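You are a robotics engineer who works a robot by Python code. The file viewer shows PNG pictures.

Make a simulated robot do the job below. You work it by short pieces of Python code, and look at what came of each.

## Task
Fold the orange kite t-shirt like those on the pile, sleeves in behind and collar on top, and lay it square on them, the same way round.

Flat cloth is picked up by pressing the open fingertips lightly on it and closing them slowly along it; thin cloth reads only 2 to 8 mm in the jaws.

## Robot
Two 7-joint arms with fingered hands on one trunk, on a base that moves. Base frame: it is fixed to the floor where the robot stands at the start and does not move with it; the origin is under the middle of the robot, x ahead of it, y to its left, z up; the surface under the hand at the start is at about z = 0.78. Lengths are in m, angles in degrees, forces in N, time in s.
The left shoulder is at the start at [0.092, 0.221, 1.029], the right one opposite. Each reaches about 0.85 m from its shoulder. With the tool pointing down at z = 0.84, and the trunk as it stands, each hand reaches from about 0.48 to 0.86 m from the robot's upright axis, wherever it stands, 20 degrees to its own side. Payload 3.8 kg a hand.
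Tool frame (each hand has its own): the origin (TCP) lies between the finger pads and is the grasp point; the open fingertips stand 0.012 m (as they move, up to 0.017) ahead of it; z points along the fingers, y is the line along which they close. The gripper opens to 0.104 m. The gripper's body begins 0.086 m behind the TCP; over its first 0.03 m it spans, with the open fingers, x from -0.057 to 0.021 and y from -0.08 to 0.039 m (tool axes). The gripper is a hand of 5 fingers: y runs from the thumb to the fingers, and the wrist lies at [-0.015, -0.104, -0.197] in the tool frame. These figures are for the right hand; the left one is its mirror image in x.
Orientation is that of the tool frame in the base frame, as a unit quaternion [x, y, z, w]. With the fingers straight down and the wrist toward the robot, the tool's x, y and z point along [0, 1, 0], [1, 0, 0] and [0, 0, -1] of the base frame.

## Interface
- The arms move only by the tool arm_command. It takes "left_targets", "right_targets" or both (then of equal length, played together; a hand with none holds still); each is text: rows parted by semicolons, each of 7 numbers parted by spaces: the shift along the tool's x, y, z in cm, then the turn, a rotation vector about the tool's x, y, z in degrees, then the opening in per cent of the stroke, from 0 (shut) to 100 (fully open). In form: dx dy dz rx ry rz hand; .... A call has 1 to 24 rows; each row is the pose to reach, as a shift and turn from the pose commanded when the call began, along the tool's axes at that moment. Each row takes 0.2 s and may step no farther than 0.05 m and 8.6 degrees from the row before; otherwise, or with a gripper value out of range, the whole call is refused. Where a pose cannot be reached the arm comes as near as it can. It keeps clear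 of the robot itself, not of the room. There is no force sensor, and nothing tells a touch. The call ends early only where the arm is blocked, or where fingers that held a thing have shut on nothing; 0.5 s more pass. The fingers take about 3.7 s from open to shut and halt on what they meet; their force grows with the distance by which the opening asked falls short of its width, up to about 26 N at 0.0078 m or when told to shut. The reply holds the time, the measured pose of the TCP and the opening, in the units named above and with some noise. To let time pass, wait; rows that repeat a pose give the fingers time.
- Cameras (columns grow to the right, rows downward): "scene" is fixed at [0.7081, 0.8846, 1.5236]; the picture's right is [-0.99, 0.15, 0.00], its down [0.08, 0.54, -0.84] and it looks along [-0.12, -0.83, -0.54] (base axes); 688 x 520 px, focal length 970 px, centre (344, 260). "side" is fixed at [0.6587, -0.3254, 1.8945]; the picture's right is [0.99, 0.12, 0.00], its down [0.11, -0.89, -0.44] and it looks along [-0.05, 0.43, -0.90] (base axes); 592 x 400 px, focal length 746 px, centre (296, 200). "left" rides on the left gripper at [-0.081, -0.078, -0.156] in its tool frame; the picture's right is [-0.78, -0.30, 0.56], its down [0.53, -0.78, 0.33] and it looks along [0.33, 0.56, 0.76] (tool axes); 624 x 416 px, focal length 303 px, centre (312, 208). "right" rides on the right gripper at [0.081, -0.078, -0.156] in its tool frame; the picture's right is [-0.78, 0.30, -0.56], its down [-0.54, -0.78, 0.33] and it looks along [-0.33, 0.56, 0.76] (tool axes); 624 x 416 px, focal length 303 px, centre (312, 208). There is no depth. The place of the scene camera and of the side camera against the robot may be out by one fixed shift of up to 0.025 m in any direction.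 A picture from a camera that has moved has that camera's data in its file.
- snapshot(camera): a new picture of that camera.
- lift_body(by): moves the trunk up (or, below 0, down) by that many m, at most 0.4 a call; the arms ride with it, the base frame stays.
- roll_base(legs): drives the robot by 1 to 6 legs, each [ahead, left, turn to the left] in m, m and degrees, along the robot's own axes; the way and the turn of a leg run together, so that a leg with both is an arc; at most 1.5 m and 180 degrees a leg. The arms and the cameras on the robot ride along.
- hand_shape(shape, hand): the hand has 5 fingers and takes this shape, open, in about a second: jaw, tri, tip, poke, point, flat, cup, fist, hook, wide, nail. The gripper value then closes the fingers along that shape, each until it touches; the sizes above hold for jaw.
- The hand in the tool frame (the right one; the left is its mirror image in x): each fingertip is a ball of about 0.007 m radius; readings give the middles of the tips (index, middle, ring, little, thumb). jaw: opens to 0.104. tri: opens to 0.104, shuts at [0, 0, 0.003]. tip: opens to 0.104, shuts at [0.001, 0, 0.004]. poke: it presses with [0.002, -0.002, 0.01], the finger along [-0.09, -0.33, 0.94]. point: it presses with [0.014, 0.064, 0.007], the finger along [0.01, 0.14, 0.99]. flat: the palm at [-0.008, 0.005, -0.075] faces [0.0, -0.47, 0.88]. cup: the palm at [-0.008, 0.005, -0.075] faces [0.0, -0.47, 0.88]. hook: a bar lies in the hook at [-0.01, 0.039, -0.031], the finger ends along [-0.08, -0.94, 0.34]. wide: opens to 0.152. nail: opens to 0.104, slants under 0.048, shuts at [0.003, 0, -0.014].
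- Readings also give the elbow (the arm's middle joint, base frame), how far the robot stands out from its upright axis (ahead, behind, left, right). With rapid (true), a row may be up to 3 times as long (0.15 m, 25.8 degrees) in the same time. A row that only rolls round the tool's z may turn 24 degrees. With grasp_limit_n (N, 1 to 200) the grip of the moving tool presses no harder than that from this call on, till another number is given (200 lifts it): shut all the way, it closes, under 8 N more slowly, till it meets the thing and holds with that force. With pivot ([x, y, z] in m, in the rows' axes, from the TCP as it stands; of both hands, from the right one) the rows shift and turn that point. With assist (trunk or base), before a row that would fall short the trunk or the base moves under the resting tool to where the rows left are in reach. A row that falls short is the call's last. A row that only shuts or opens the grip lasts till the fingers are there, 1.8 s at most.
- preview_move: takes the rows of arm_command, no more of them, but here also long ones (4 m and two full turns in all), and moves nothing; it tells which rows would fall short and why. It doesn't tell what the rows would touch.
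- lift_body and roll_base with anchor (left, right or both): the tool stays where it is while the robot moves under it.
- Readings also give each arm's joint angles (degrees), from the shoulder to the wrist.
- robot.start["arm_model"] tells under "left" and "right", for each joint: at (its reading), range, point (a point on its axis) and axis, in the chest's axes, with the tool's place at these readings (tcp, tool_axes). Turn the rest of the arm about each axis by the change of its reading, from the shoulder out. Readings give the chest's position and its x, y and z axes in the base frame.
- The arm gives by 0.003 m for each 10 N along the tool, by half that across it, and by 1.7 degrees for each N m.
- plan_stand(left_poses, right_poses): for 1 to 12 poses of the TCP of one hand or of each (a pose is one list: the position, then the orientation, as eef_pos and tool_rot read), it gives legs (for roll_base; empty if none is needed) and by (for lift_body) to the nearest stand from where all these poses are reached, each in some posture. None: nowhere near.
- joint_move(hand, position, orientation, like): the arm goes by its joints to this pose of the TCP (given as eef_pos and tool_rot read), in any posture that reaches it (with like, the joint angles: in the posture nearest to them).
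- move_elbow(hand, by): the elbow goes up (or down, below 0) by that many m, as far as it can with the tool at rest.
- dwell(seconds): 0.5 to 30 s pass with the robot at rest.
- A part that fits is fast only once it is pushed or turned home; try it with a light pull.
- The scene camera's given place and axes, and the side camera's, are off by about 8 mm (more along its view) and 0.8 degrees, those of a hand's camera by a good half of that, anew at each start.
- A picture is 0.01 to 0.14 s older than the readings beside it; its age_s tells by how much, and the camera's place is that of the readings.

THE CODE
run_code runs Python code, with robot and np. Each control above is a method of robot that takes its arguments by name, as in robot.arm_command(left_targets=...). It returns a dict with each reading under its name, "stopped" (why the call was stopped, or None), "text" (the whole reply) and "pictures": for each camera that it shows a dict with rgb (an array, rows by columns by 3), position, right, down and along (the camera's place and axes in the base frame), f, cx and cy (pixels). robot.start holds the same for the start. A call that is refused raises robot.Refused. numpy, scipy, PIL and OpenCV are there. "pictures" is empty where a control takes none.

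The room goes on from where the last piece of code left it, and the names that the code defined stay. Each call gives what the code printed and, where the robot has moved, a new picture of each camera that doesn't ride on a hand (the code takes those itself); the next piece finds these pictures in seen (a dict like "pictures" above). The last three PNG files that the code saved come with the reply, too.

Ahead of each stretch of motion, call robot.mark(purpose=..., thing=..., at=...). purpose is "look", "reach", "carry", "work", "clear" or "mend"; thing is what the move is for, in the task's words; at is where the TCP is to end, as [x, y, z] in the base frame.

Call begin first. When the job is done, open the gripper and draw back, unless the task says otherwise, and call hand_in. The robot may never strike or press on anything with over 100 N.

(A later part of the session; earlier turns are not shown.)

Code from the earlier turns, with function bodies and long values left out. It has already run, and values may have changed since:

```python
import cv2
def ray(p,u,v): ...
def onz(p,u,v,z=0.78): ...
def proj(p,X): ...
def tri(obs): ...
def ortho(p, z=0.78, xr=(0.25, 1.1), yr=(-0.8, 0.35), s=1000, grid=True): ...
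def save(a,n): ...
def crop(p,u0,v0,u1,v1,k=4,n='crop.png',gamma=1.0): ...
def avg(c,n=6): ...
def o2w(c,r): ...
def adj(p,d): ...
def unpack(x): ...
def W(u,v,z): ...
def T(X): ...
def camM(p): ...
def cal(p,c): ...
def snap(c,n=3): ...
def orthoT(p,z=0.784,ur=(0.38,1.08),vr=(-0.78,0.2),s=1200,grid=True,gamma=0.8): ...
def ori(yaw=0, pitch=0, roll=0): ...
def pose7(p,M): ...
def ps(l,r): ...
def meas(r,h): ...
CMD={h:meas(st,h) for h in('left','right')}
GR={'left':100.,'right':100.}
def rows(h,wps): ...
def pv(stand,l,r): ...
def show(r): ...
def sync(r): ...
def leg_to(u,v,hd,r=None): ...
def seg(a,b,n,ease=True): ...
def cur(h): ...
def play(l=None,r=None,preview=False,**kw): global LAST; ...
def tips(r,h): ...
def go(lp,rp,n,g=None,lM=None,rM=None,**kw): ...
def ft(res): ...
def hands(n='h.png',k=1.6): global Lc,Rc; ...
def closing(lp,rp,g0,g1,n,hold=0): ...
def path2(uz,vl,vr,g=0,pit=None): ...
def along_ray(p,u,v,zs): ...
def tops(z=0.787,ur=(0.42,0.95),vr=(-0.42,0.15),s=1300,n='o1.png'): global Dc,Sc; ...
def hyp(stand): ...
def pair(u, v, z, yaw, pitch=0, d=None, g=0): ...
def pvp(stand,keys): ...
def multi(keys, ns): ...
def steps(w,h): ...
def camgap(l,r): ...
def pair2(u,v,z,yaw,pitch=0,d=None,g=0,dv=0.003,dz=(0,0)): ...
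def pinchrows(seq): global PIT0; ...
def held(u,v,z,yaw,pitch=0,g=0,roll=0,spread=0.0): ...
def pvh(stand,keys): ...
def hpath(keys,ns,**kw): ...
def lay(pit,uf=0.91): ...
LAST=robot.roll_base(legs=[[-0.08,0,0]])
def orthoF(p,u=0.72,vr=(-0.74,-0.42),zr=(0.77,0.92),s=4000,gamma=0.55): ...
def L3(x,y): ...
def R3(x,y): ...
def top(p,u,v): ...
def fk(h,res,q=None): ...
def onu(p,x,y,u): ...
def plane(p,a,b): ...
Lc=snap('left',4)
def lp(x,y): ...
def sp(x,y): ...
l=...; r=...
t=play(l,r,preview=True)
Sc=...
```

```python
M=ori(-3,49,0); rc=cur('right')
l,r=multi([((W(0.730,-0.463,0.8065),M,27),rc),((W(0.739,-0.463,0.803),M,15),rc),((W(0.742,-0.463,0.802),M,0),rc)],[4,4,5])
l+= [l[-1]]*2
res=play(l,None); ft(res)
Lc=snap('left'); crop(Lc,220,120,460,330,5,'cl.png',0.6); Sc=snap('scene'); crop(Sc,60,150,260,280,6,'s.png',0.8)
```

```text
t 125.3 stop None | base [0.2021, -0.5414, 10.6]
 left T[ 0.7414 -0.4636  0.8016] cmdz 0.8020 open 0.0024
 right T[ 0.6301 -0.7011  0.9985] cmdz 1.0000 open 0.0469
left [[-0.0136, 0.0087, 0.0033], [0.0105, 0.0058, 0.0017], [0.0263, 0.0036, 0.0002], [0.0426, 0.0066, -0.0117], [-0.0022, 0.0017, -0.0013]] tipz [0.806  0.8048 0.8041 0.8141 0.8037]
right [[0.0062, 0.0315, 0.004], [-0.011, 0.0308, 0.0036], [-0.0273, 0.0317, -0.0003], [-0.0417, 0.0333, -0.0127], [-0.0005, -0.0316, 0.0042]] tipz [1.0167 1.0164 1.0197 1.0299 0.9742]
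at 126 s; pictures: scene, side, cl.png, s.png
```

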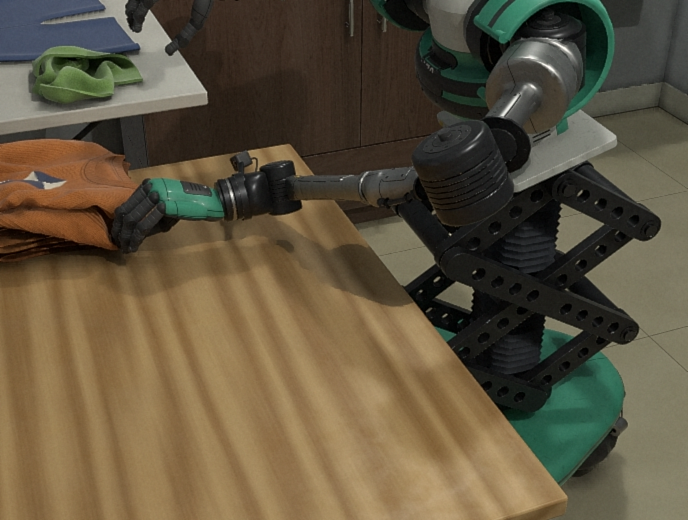

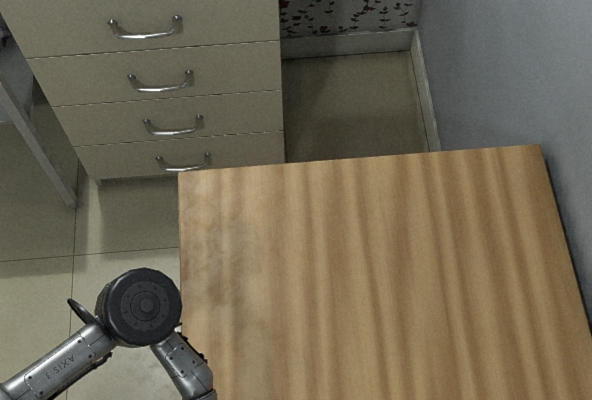

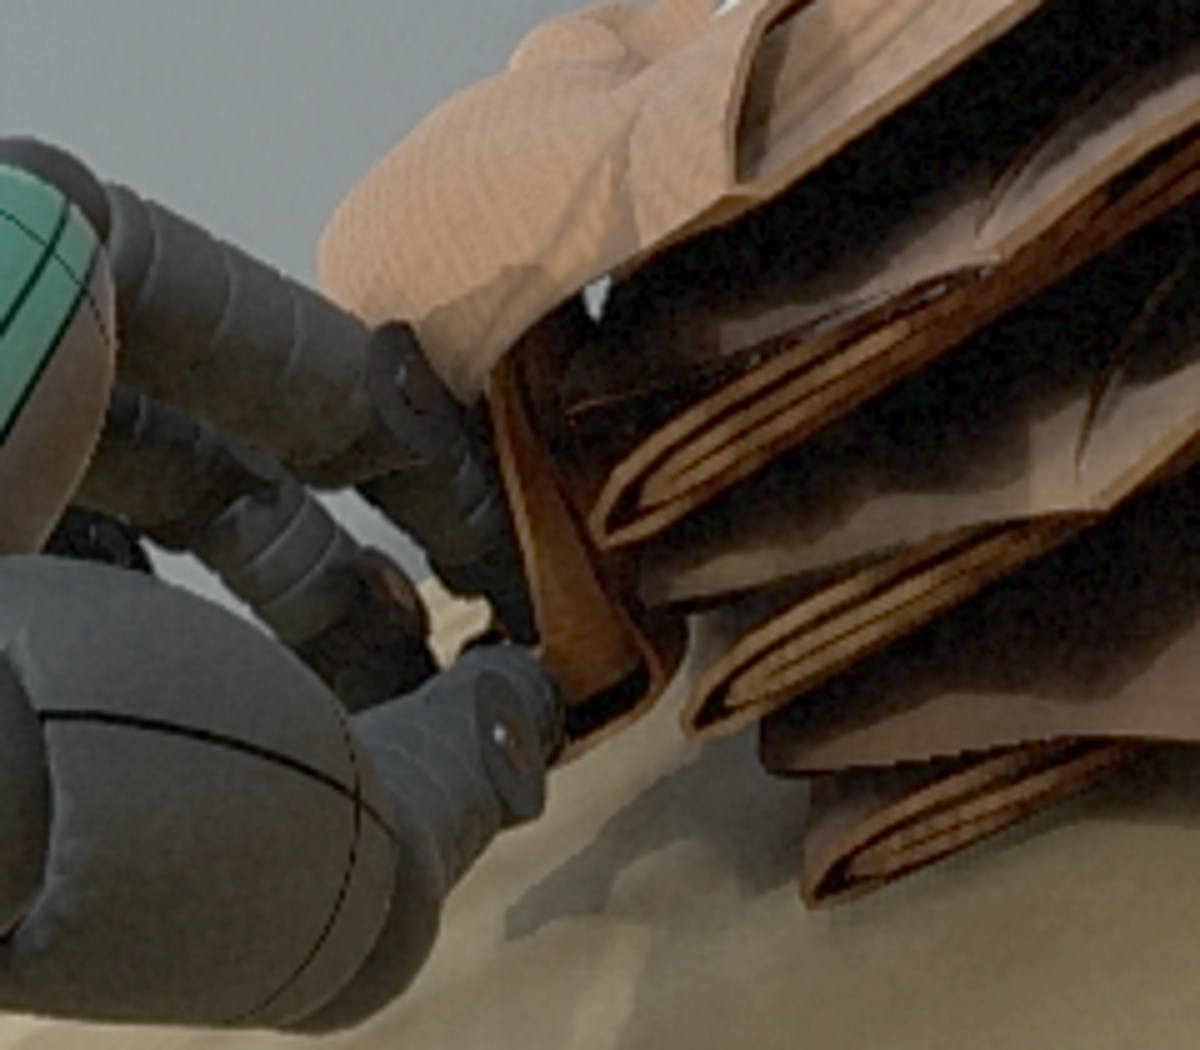

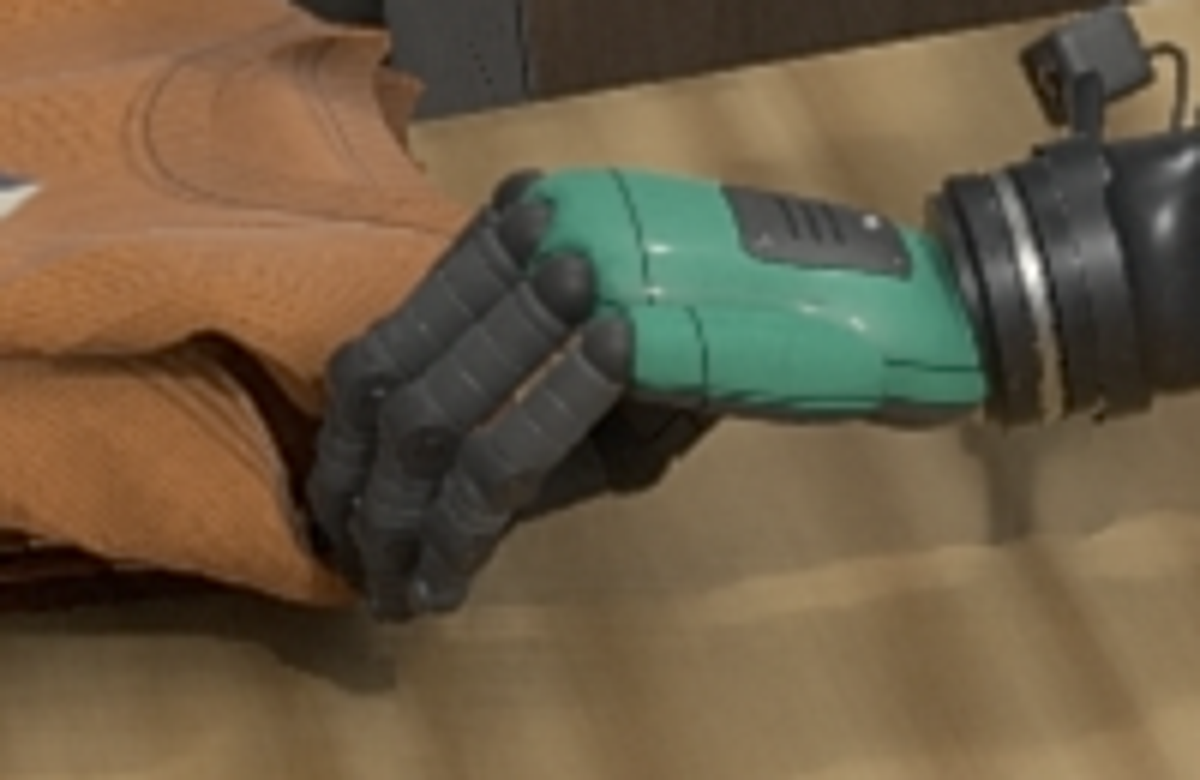

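```python
l=seg(cur('left'),(W(0.722,-0.452,0.812),M,0),4)
res=play(l,None); ft(res)
Lc=snap('left'); crop(Lc,220,120,460,330,5,'cl.png',0.6); Sc=snap('scene'); crop(Sc,20,150,220,280,6,'s.png',0.8)
```

```text
t 127.4 stop None | base [0.2021, -0.5414, 10.6]
 left T[ 0.722  -0.4534  0.8112] cmdz 0.8120 open 0.0003
 right T[ 0.6301 -0.7013  0.9985] cmdz 1.0000 open 0.0469
left [[-0.0094, 0.0114, 0.0047], [0.01, 0.0068, 0.0034], [0.0264, 0.0018, 0.0001], [0.0431, 0.0052, -0.0115], [-0.0009, 0.0029, -0.0005]] tipz [0.8167 0.814  0.8124 0.8226 0.8137]
right [[0.0062, 0.0315, 0.004], [-0.011, 0.0308, 0.0036], [-0.0273, 0.0317, -0.0003], [-0.0417, 0.0333, -0.0127], [-0.0005, -0.0316, 0.0042]] tipz [1.0167 1.0164 1.0198 1.0299 0.9742]
at 128 s; pictures: scene, side, cl.png, s.png
```

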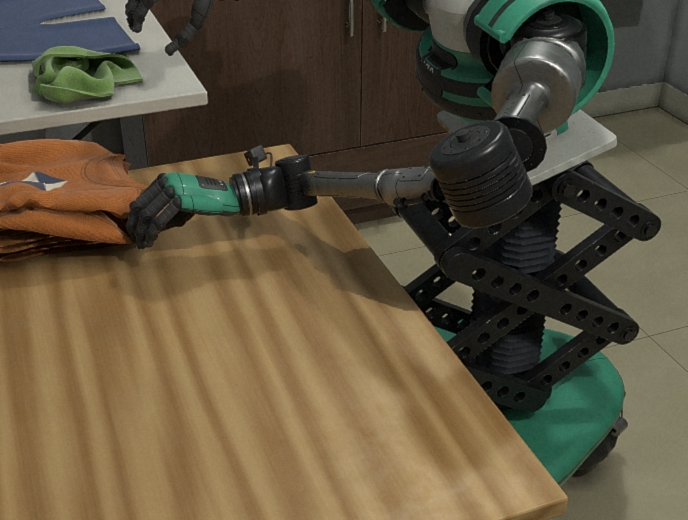

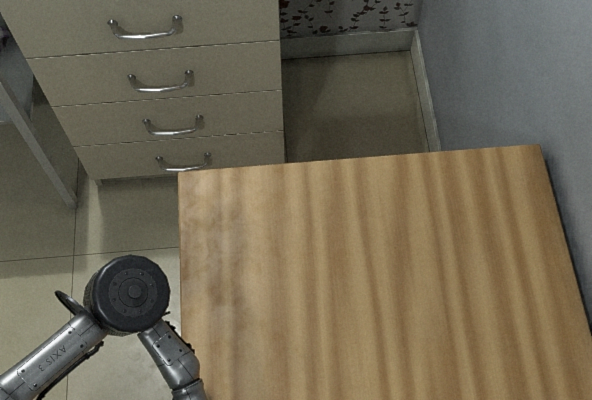

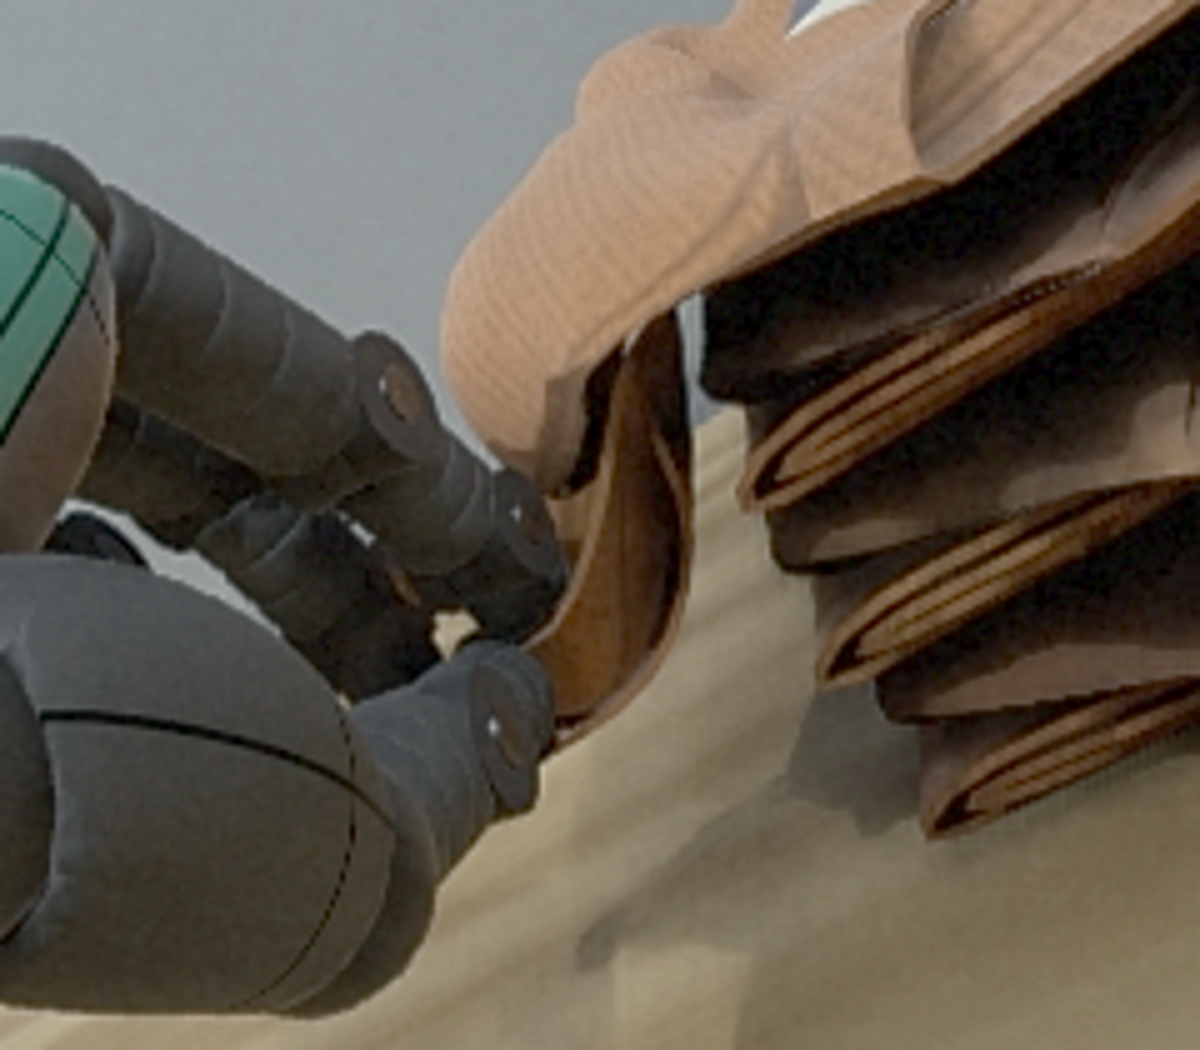

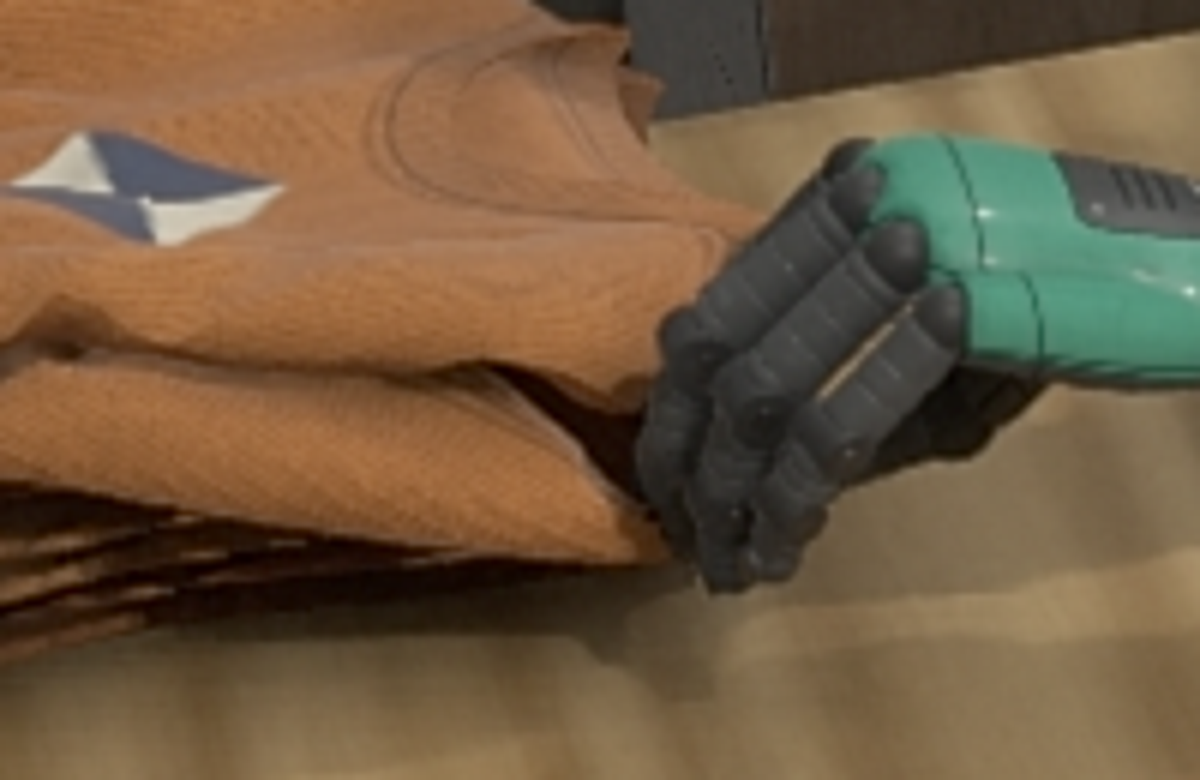

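```python
robot.mark(purpose='mend',thing='orange kite t-shirt (lift it off the pile to refold it)',at=[float(x) for x in W(0.72,-0.36,1.35)])
l,r=multi([((W(0.722,-0.432,0.85),M,0),cur('right')),((W(0.73,-0.43,0.92),ori(-3,46,0),0),cur('right'))],[4,4])
res=play(l,None); ft(res)
hands(); Sc=snap('scene'); crop(Sc,0,60,260,280,5,'s.png',0.8)
```

```text
t 130.0 stop None | base [0.2021, -0.5414, 10.6]
 left T[ 0.7302 -0.4317  0.9198] cmdz 0.9200 open 0.0003
 right T[ 0.6301 -0.7014  0.9983] cmdz 1.0000 open 0.0469
left [[-0.0094, 0.0114, 0.0047], [0.01, 0.0068, 0.0034], [0.0264, 0.0018, 0.0001], [0.0431, 0.0052, -0.0115], [-0.0009, 0.0029, -0.0005]] tipz [0.9248 0.9223 0.921  0.9315 0.9222]
right [[0.0062, 0.0315, 0.004], [-0.011, 0.0308, 0.0036], [-0.0273, 0.0317, -0.0003], [-0.0415, 0.0343, -0.012], [-0.0005, -0.0316, 0.0042]] tipz [1.0165 1.0162 1.0196 1.0299 0.974 ]
at 131 s; pictures: scene, side, h.png, s.png
```

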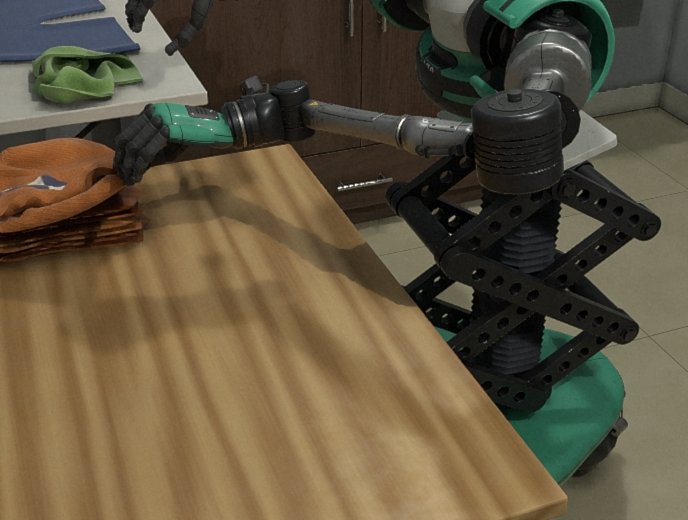

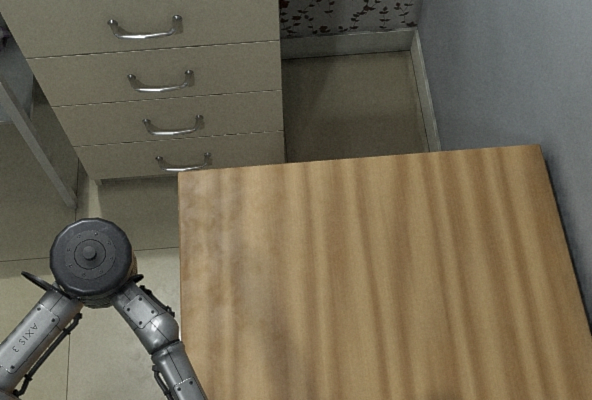

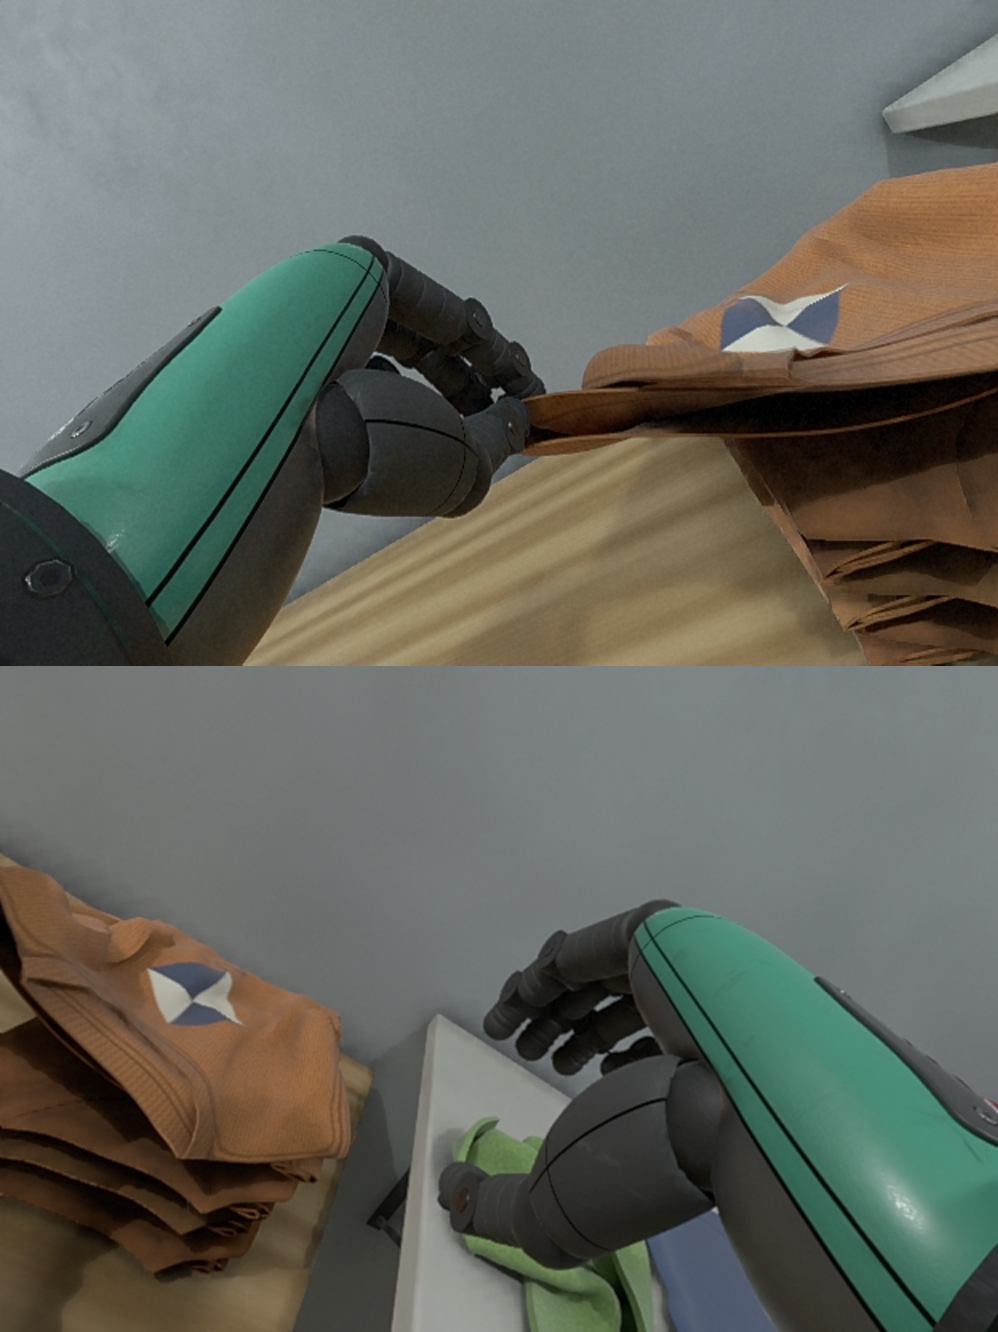

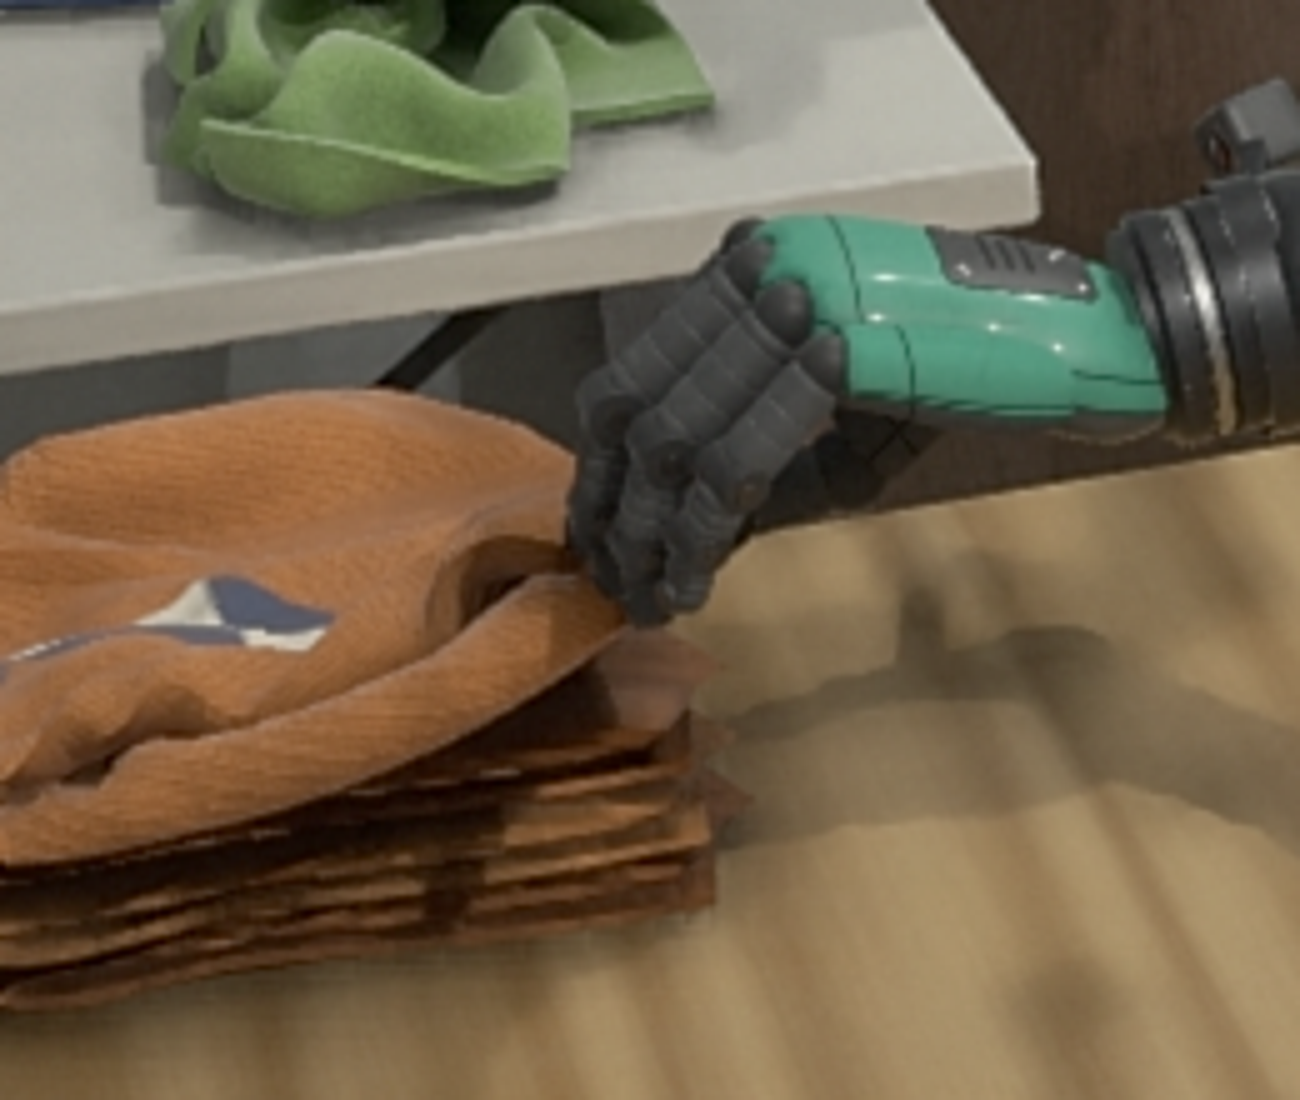

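```python
l,r=multi([((W(0.76,-0.44,1.05),ori(-5,42,0),0),cur('right')),((W(0.77,-0.44,1.2),ori(-5,40,0),0),cur('right'))],[6,6])
t=play(l,None,preview=True)
if 'every row' in t:
    res=play(l,None)
    hands(); Sc=snap('scene'); crop(Sc,0,0,300,290,4,'s.png',0.8)
```

```text
every row is in reach
t 133.5 stop None | base [0.2021, -0.5414, 10.6]
 left T[ 0.77   -0.4419  1.1999] cmdz 1.2000 open 0.0003
 right T[ 0.6304 -0.7015  0.998 ] cmdz 1.0000 open 0.0469
at 134 s; pictures: scene, side, h.png, s.png
```

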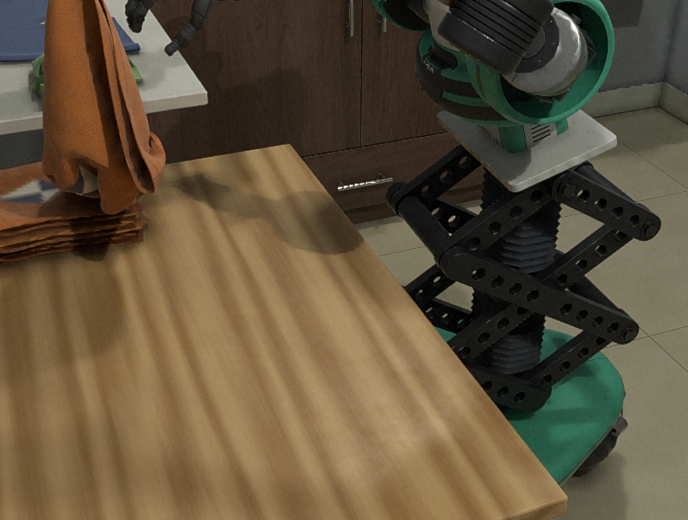

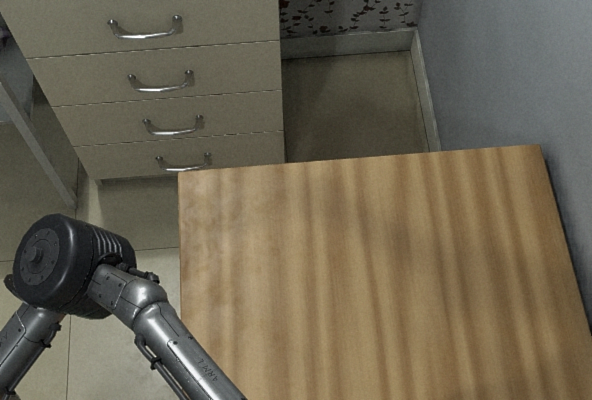

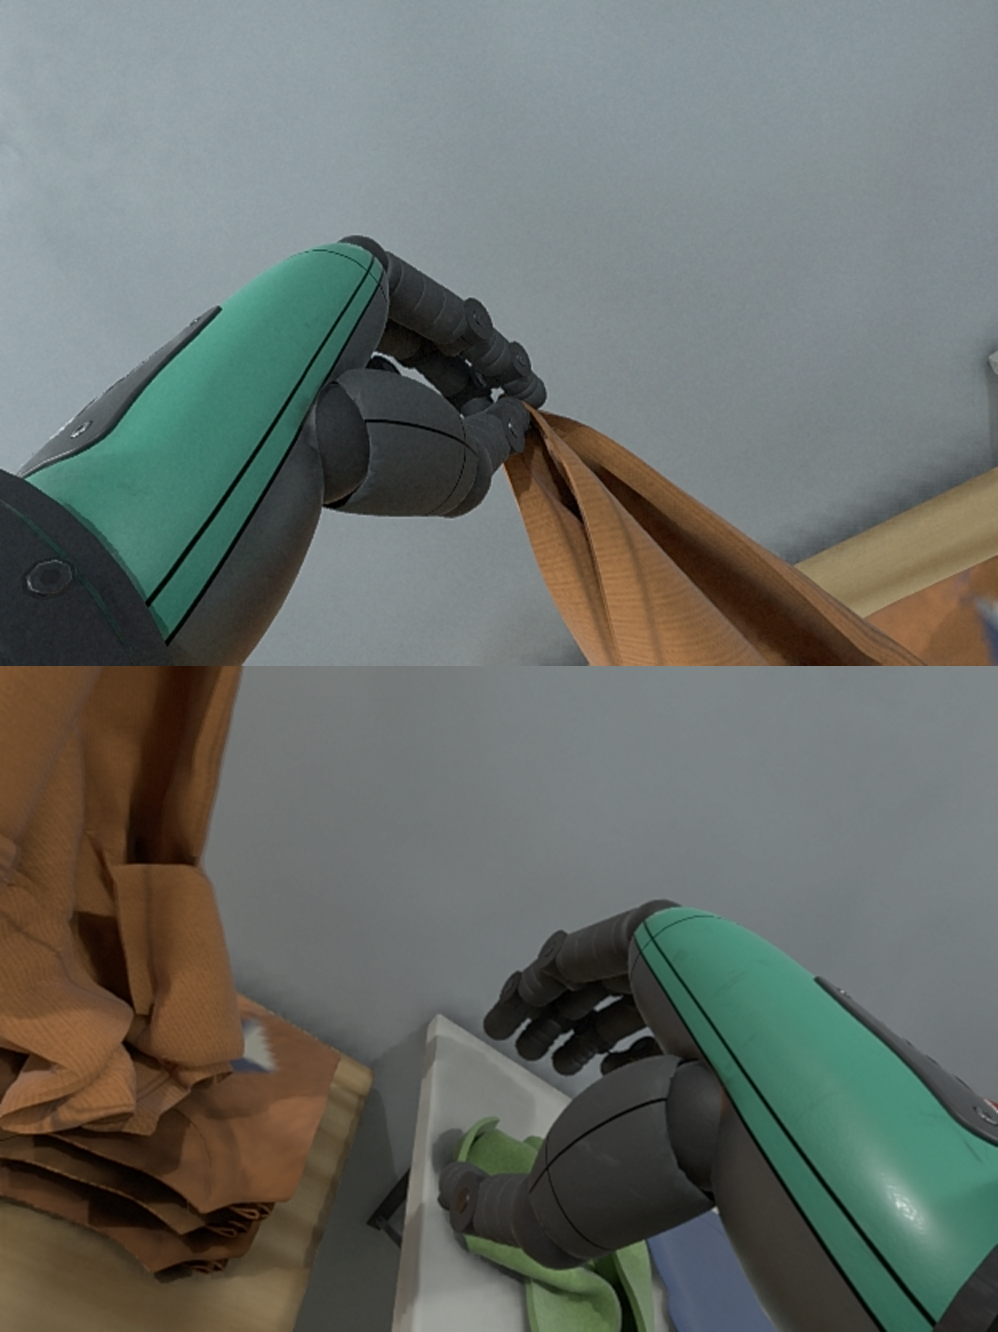

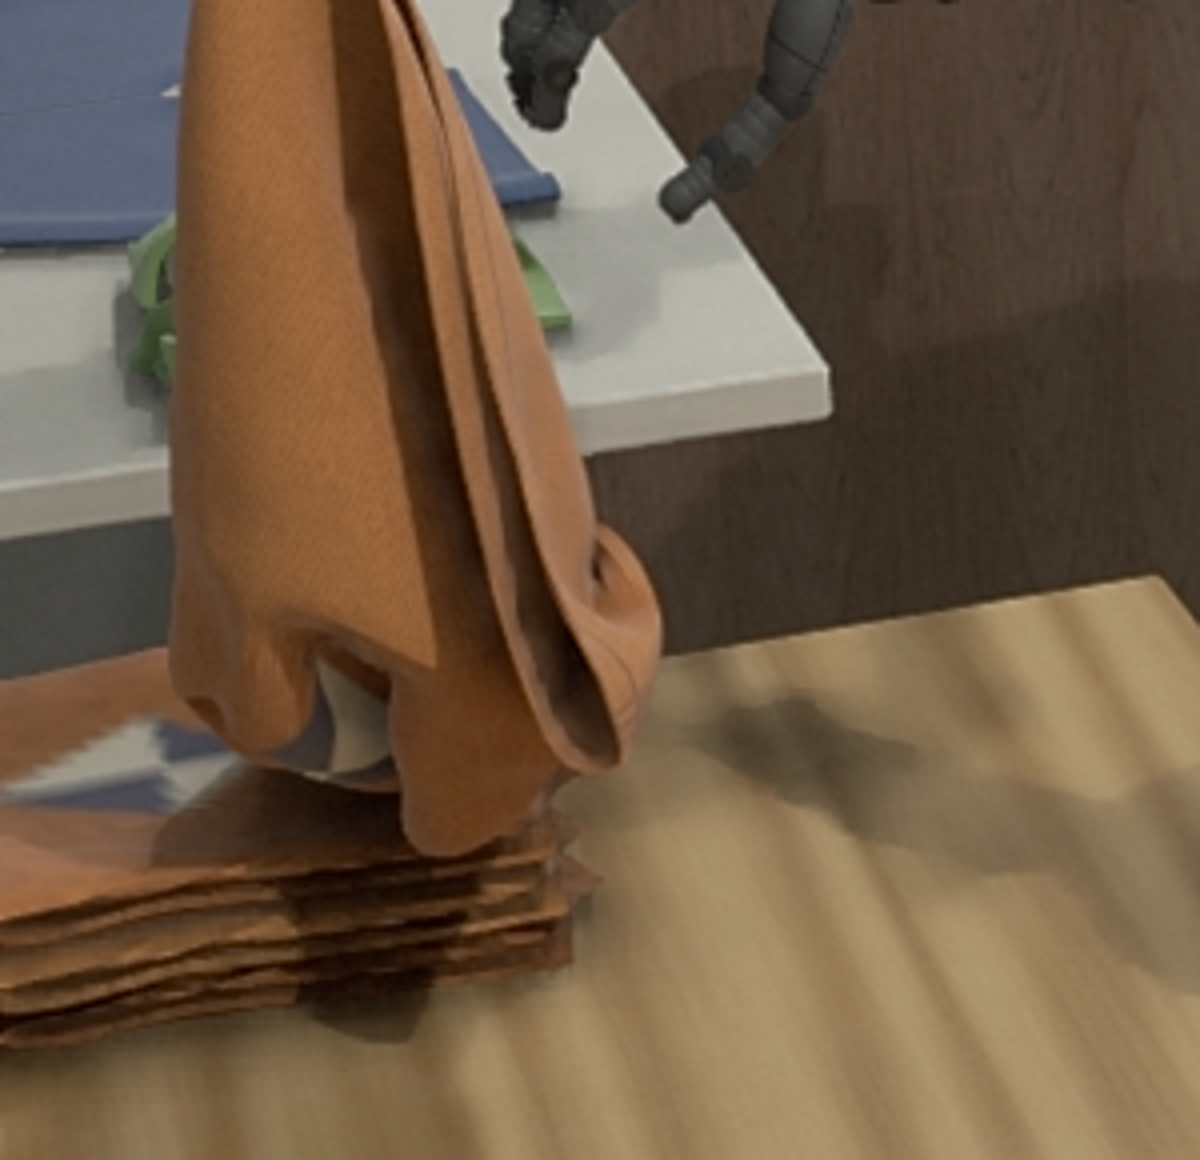

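```python
l,r=multi([((W(0.755,-0.455,1.32),ori(-10,45,0),0),cur('right')),((W(0.73,-0.44,1.43),ori(-15,50,0),0),(W(0.61,-0.69,1.06),ori(15,45,0),46))],[5,6])
t=play(l,r,preview=True)
if 'every row' in t:
    res=play(l,r)
    hands(); Sc=snap('scene'); crop(Sc,0,0,300,290,4,'s.png',0.8)
```

```text
every row is in reach
t 138.6 stop None | base [0.2021, -0.5414, 10.6]
 left T[ 0.7298 -0.4426  1.4296] cmdz 1.4300 open 0.0003
 right T[ 0.6101 -0.6923  1.0584] cmdz 1.0600 open 0.0469
at 140 s; pictures: scene, side, h.png, s.png
```

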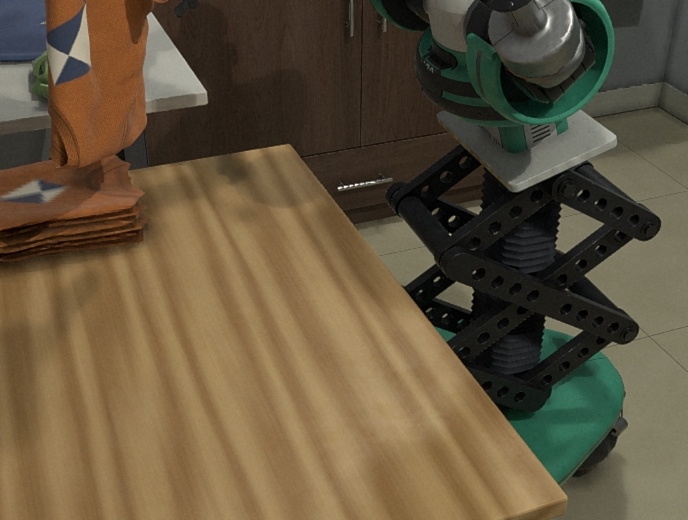

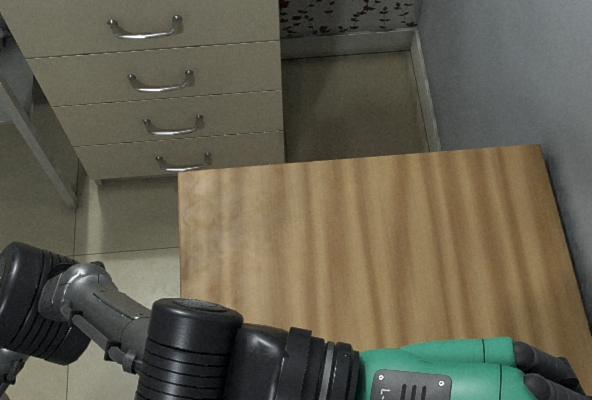

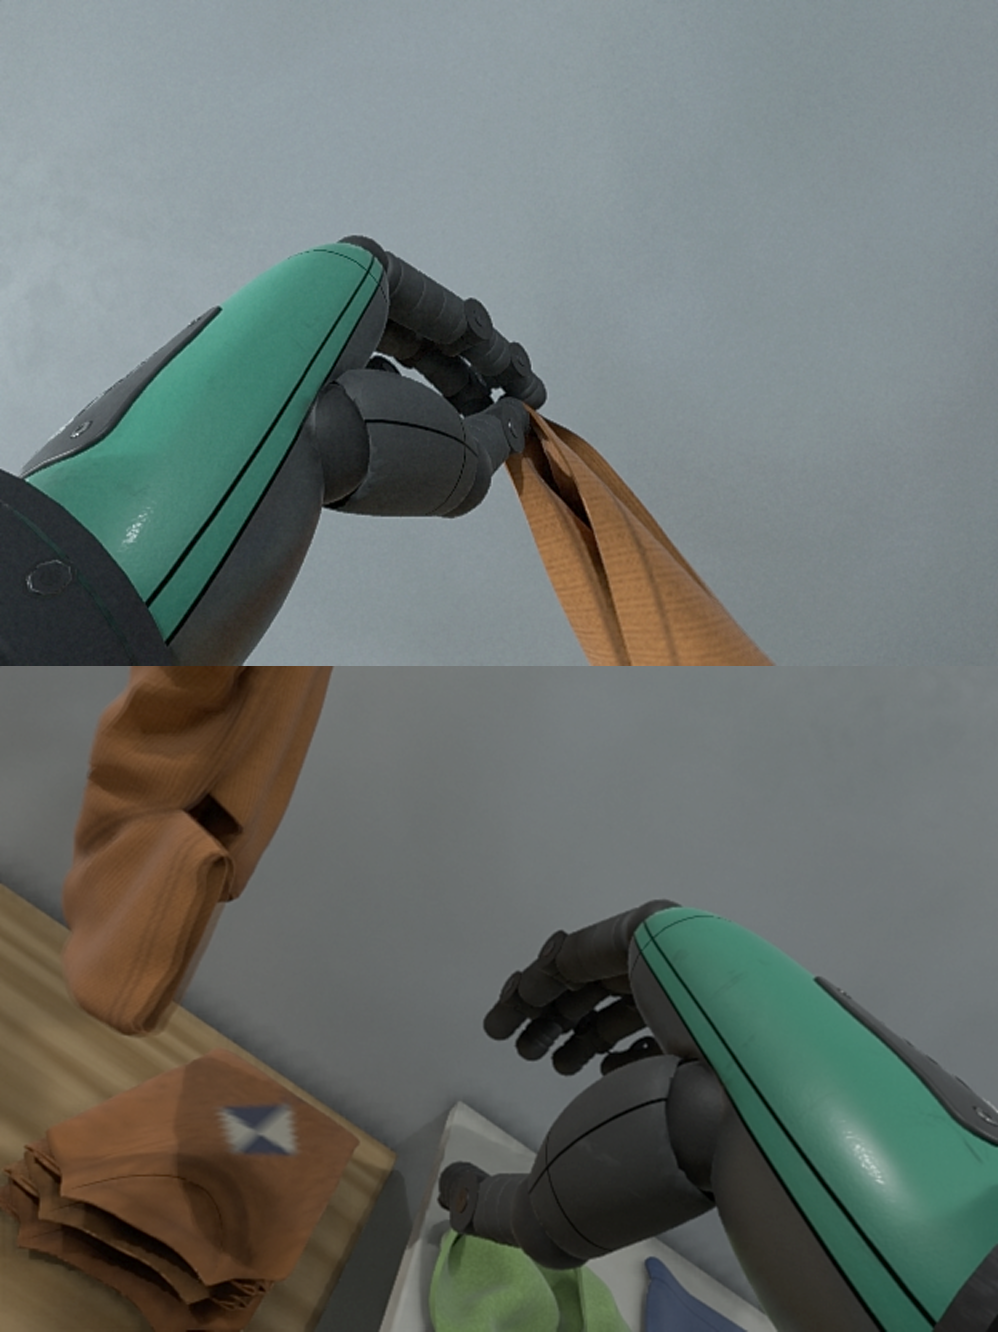

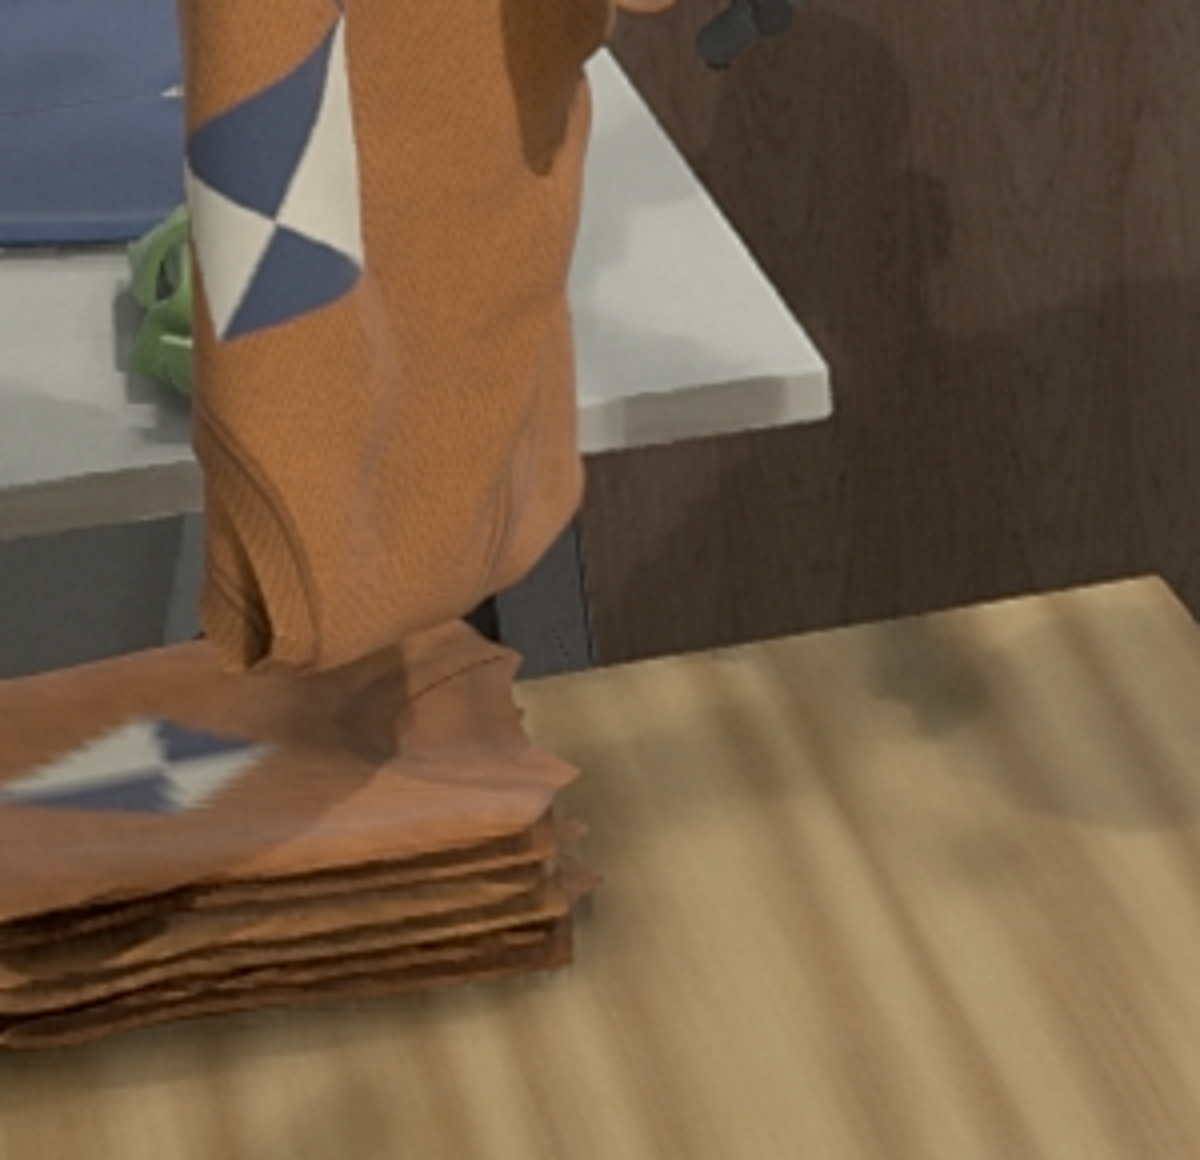

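```python
robot.mark(purpose='mend',thing='orange kite t-shirt (to the free part of the table)',at=[float(x) for x in W(0.73,-0.03,1.43)])
LAST=robot.roll_base(legs=[leg_to(0.08,-0.17,0)]); sync(LAST); show(LAST)
hands(); Sc=snap('scene'); Dc=snap('side'); save(cv2.resize(Sc['rgb'],None,fx=2,fy=2,interpolation=cv2.INTER_CUBIC),'s.png')
```

```text
t 142.6 stop None | base [0.1104, -0.1464, 12.8]
 left T[ 0.7245 -0.0121  1.4296] cmdz 1.4296 open 0.0003
 right T[ 0.6145 -0.2666  1.0582] cmdz 1.0582 open 0.0469
at 144 s; pictures: scene, side, h.png, s.png
```

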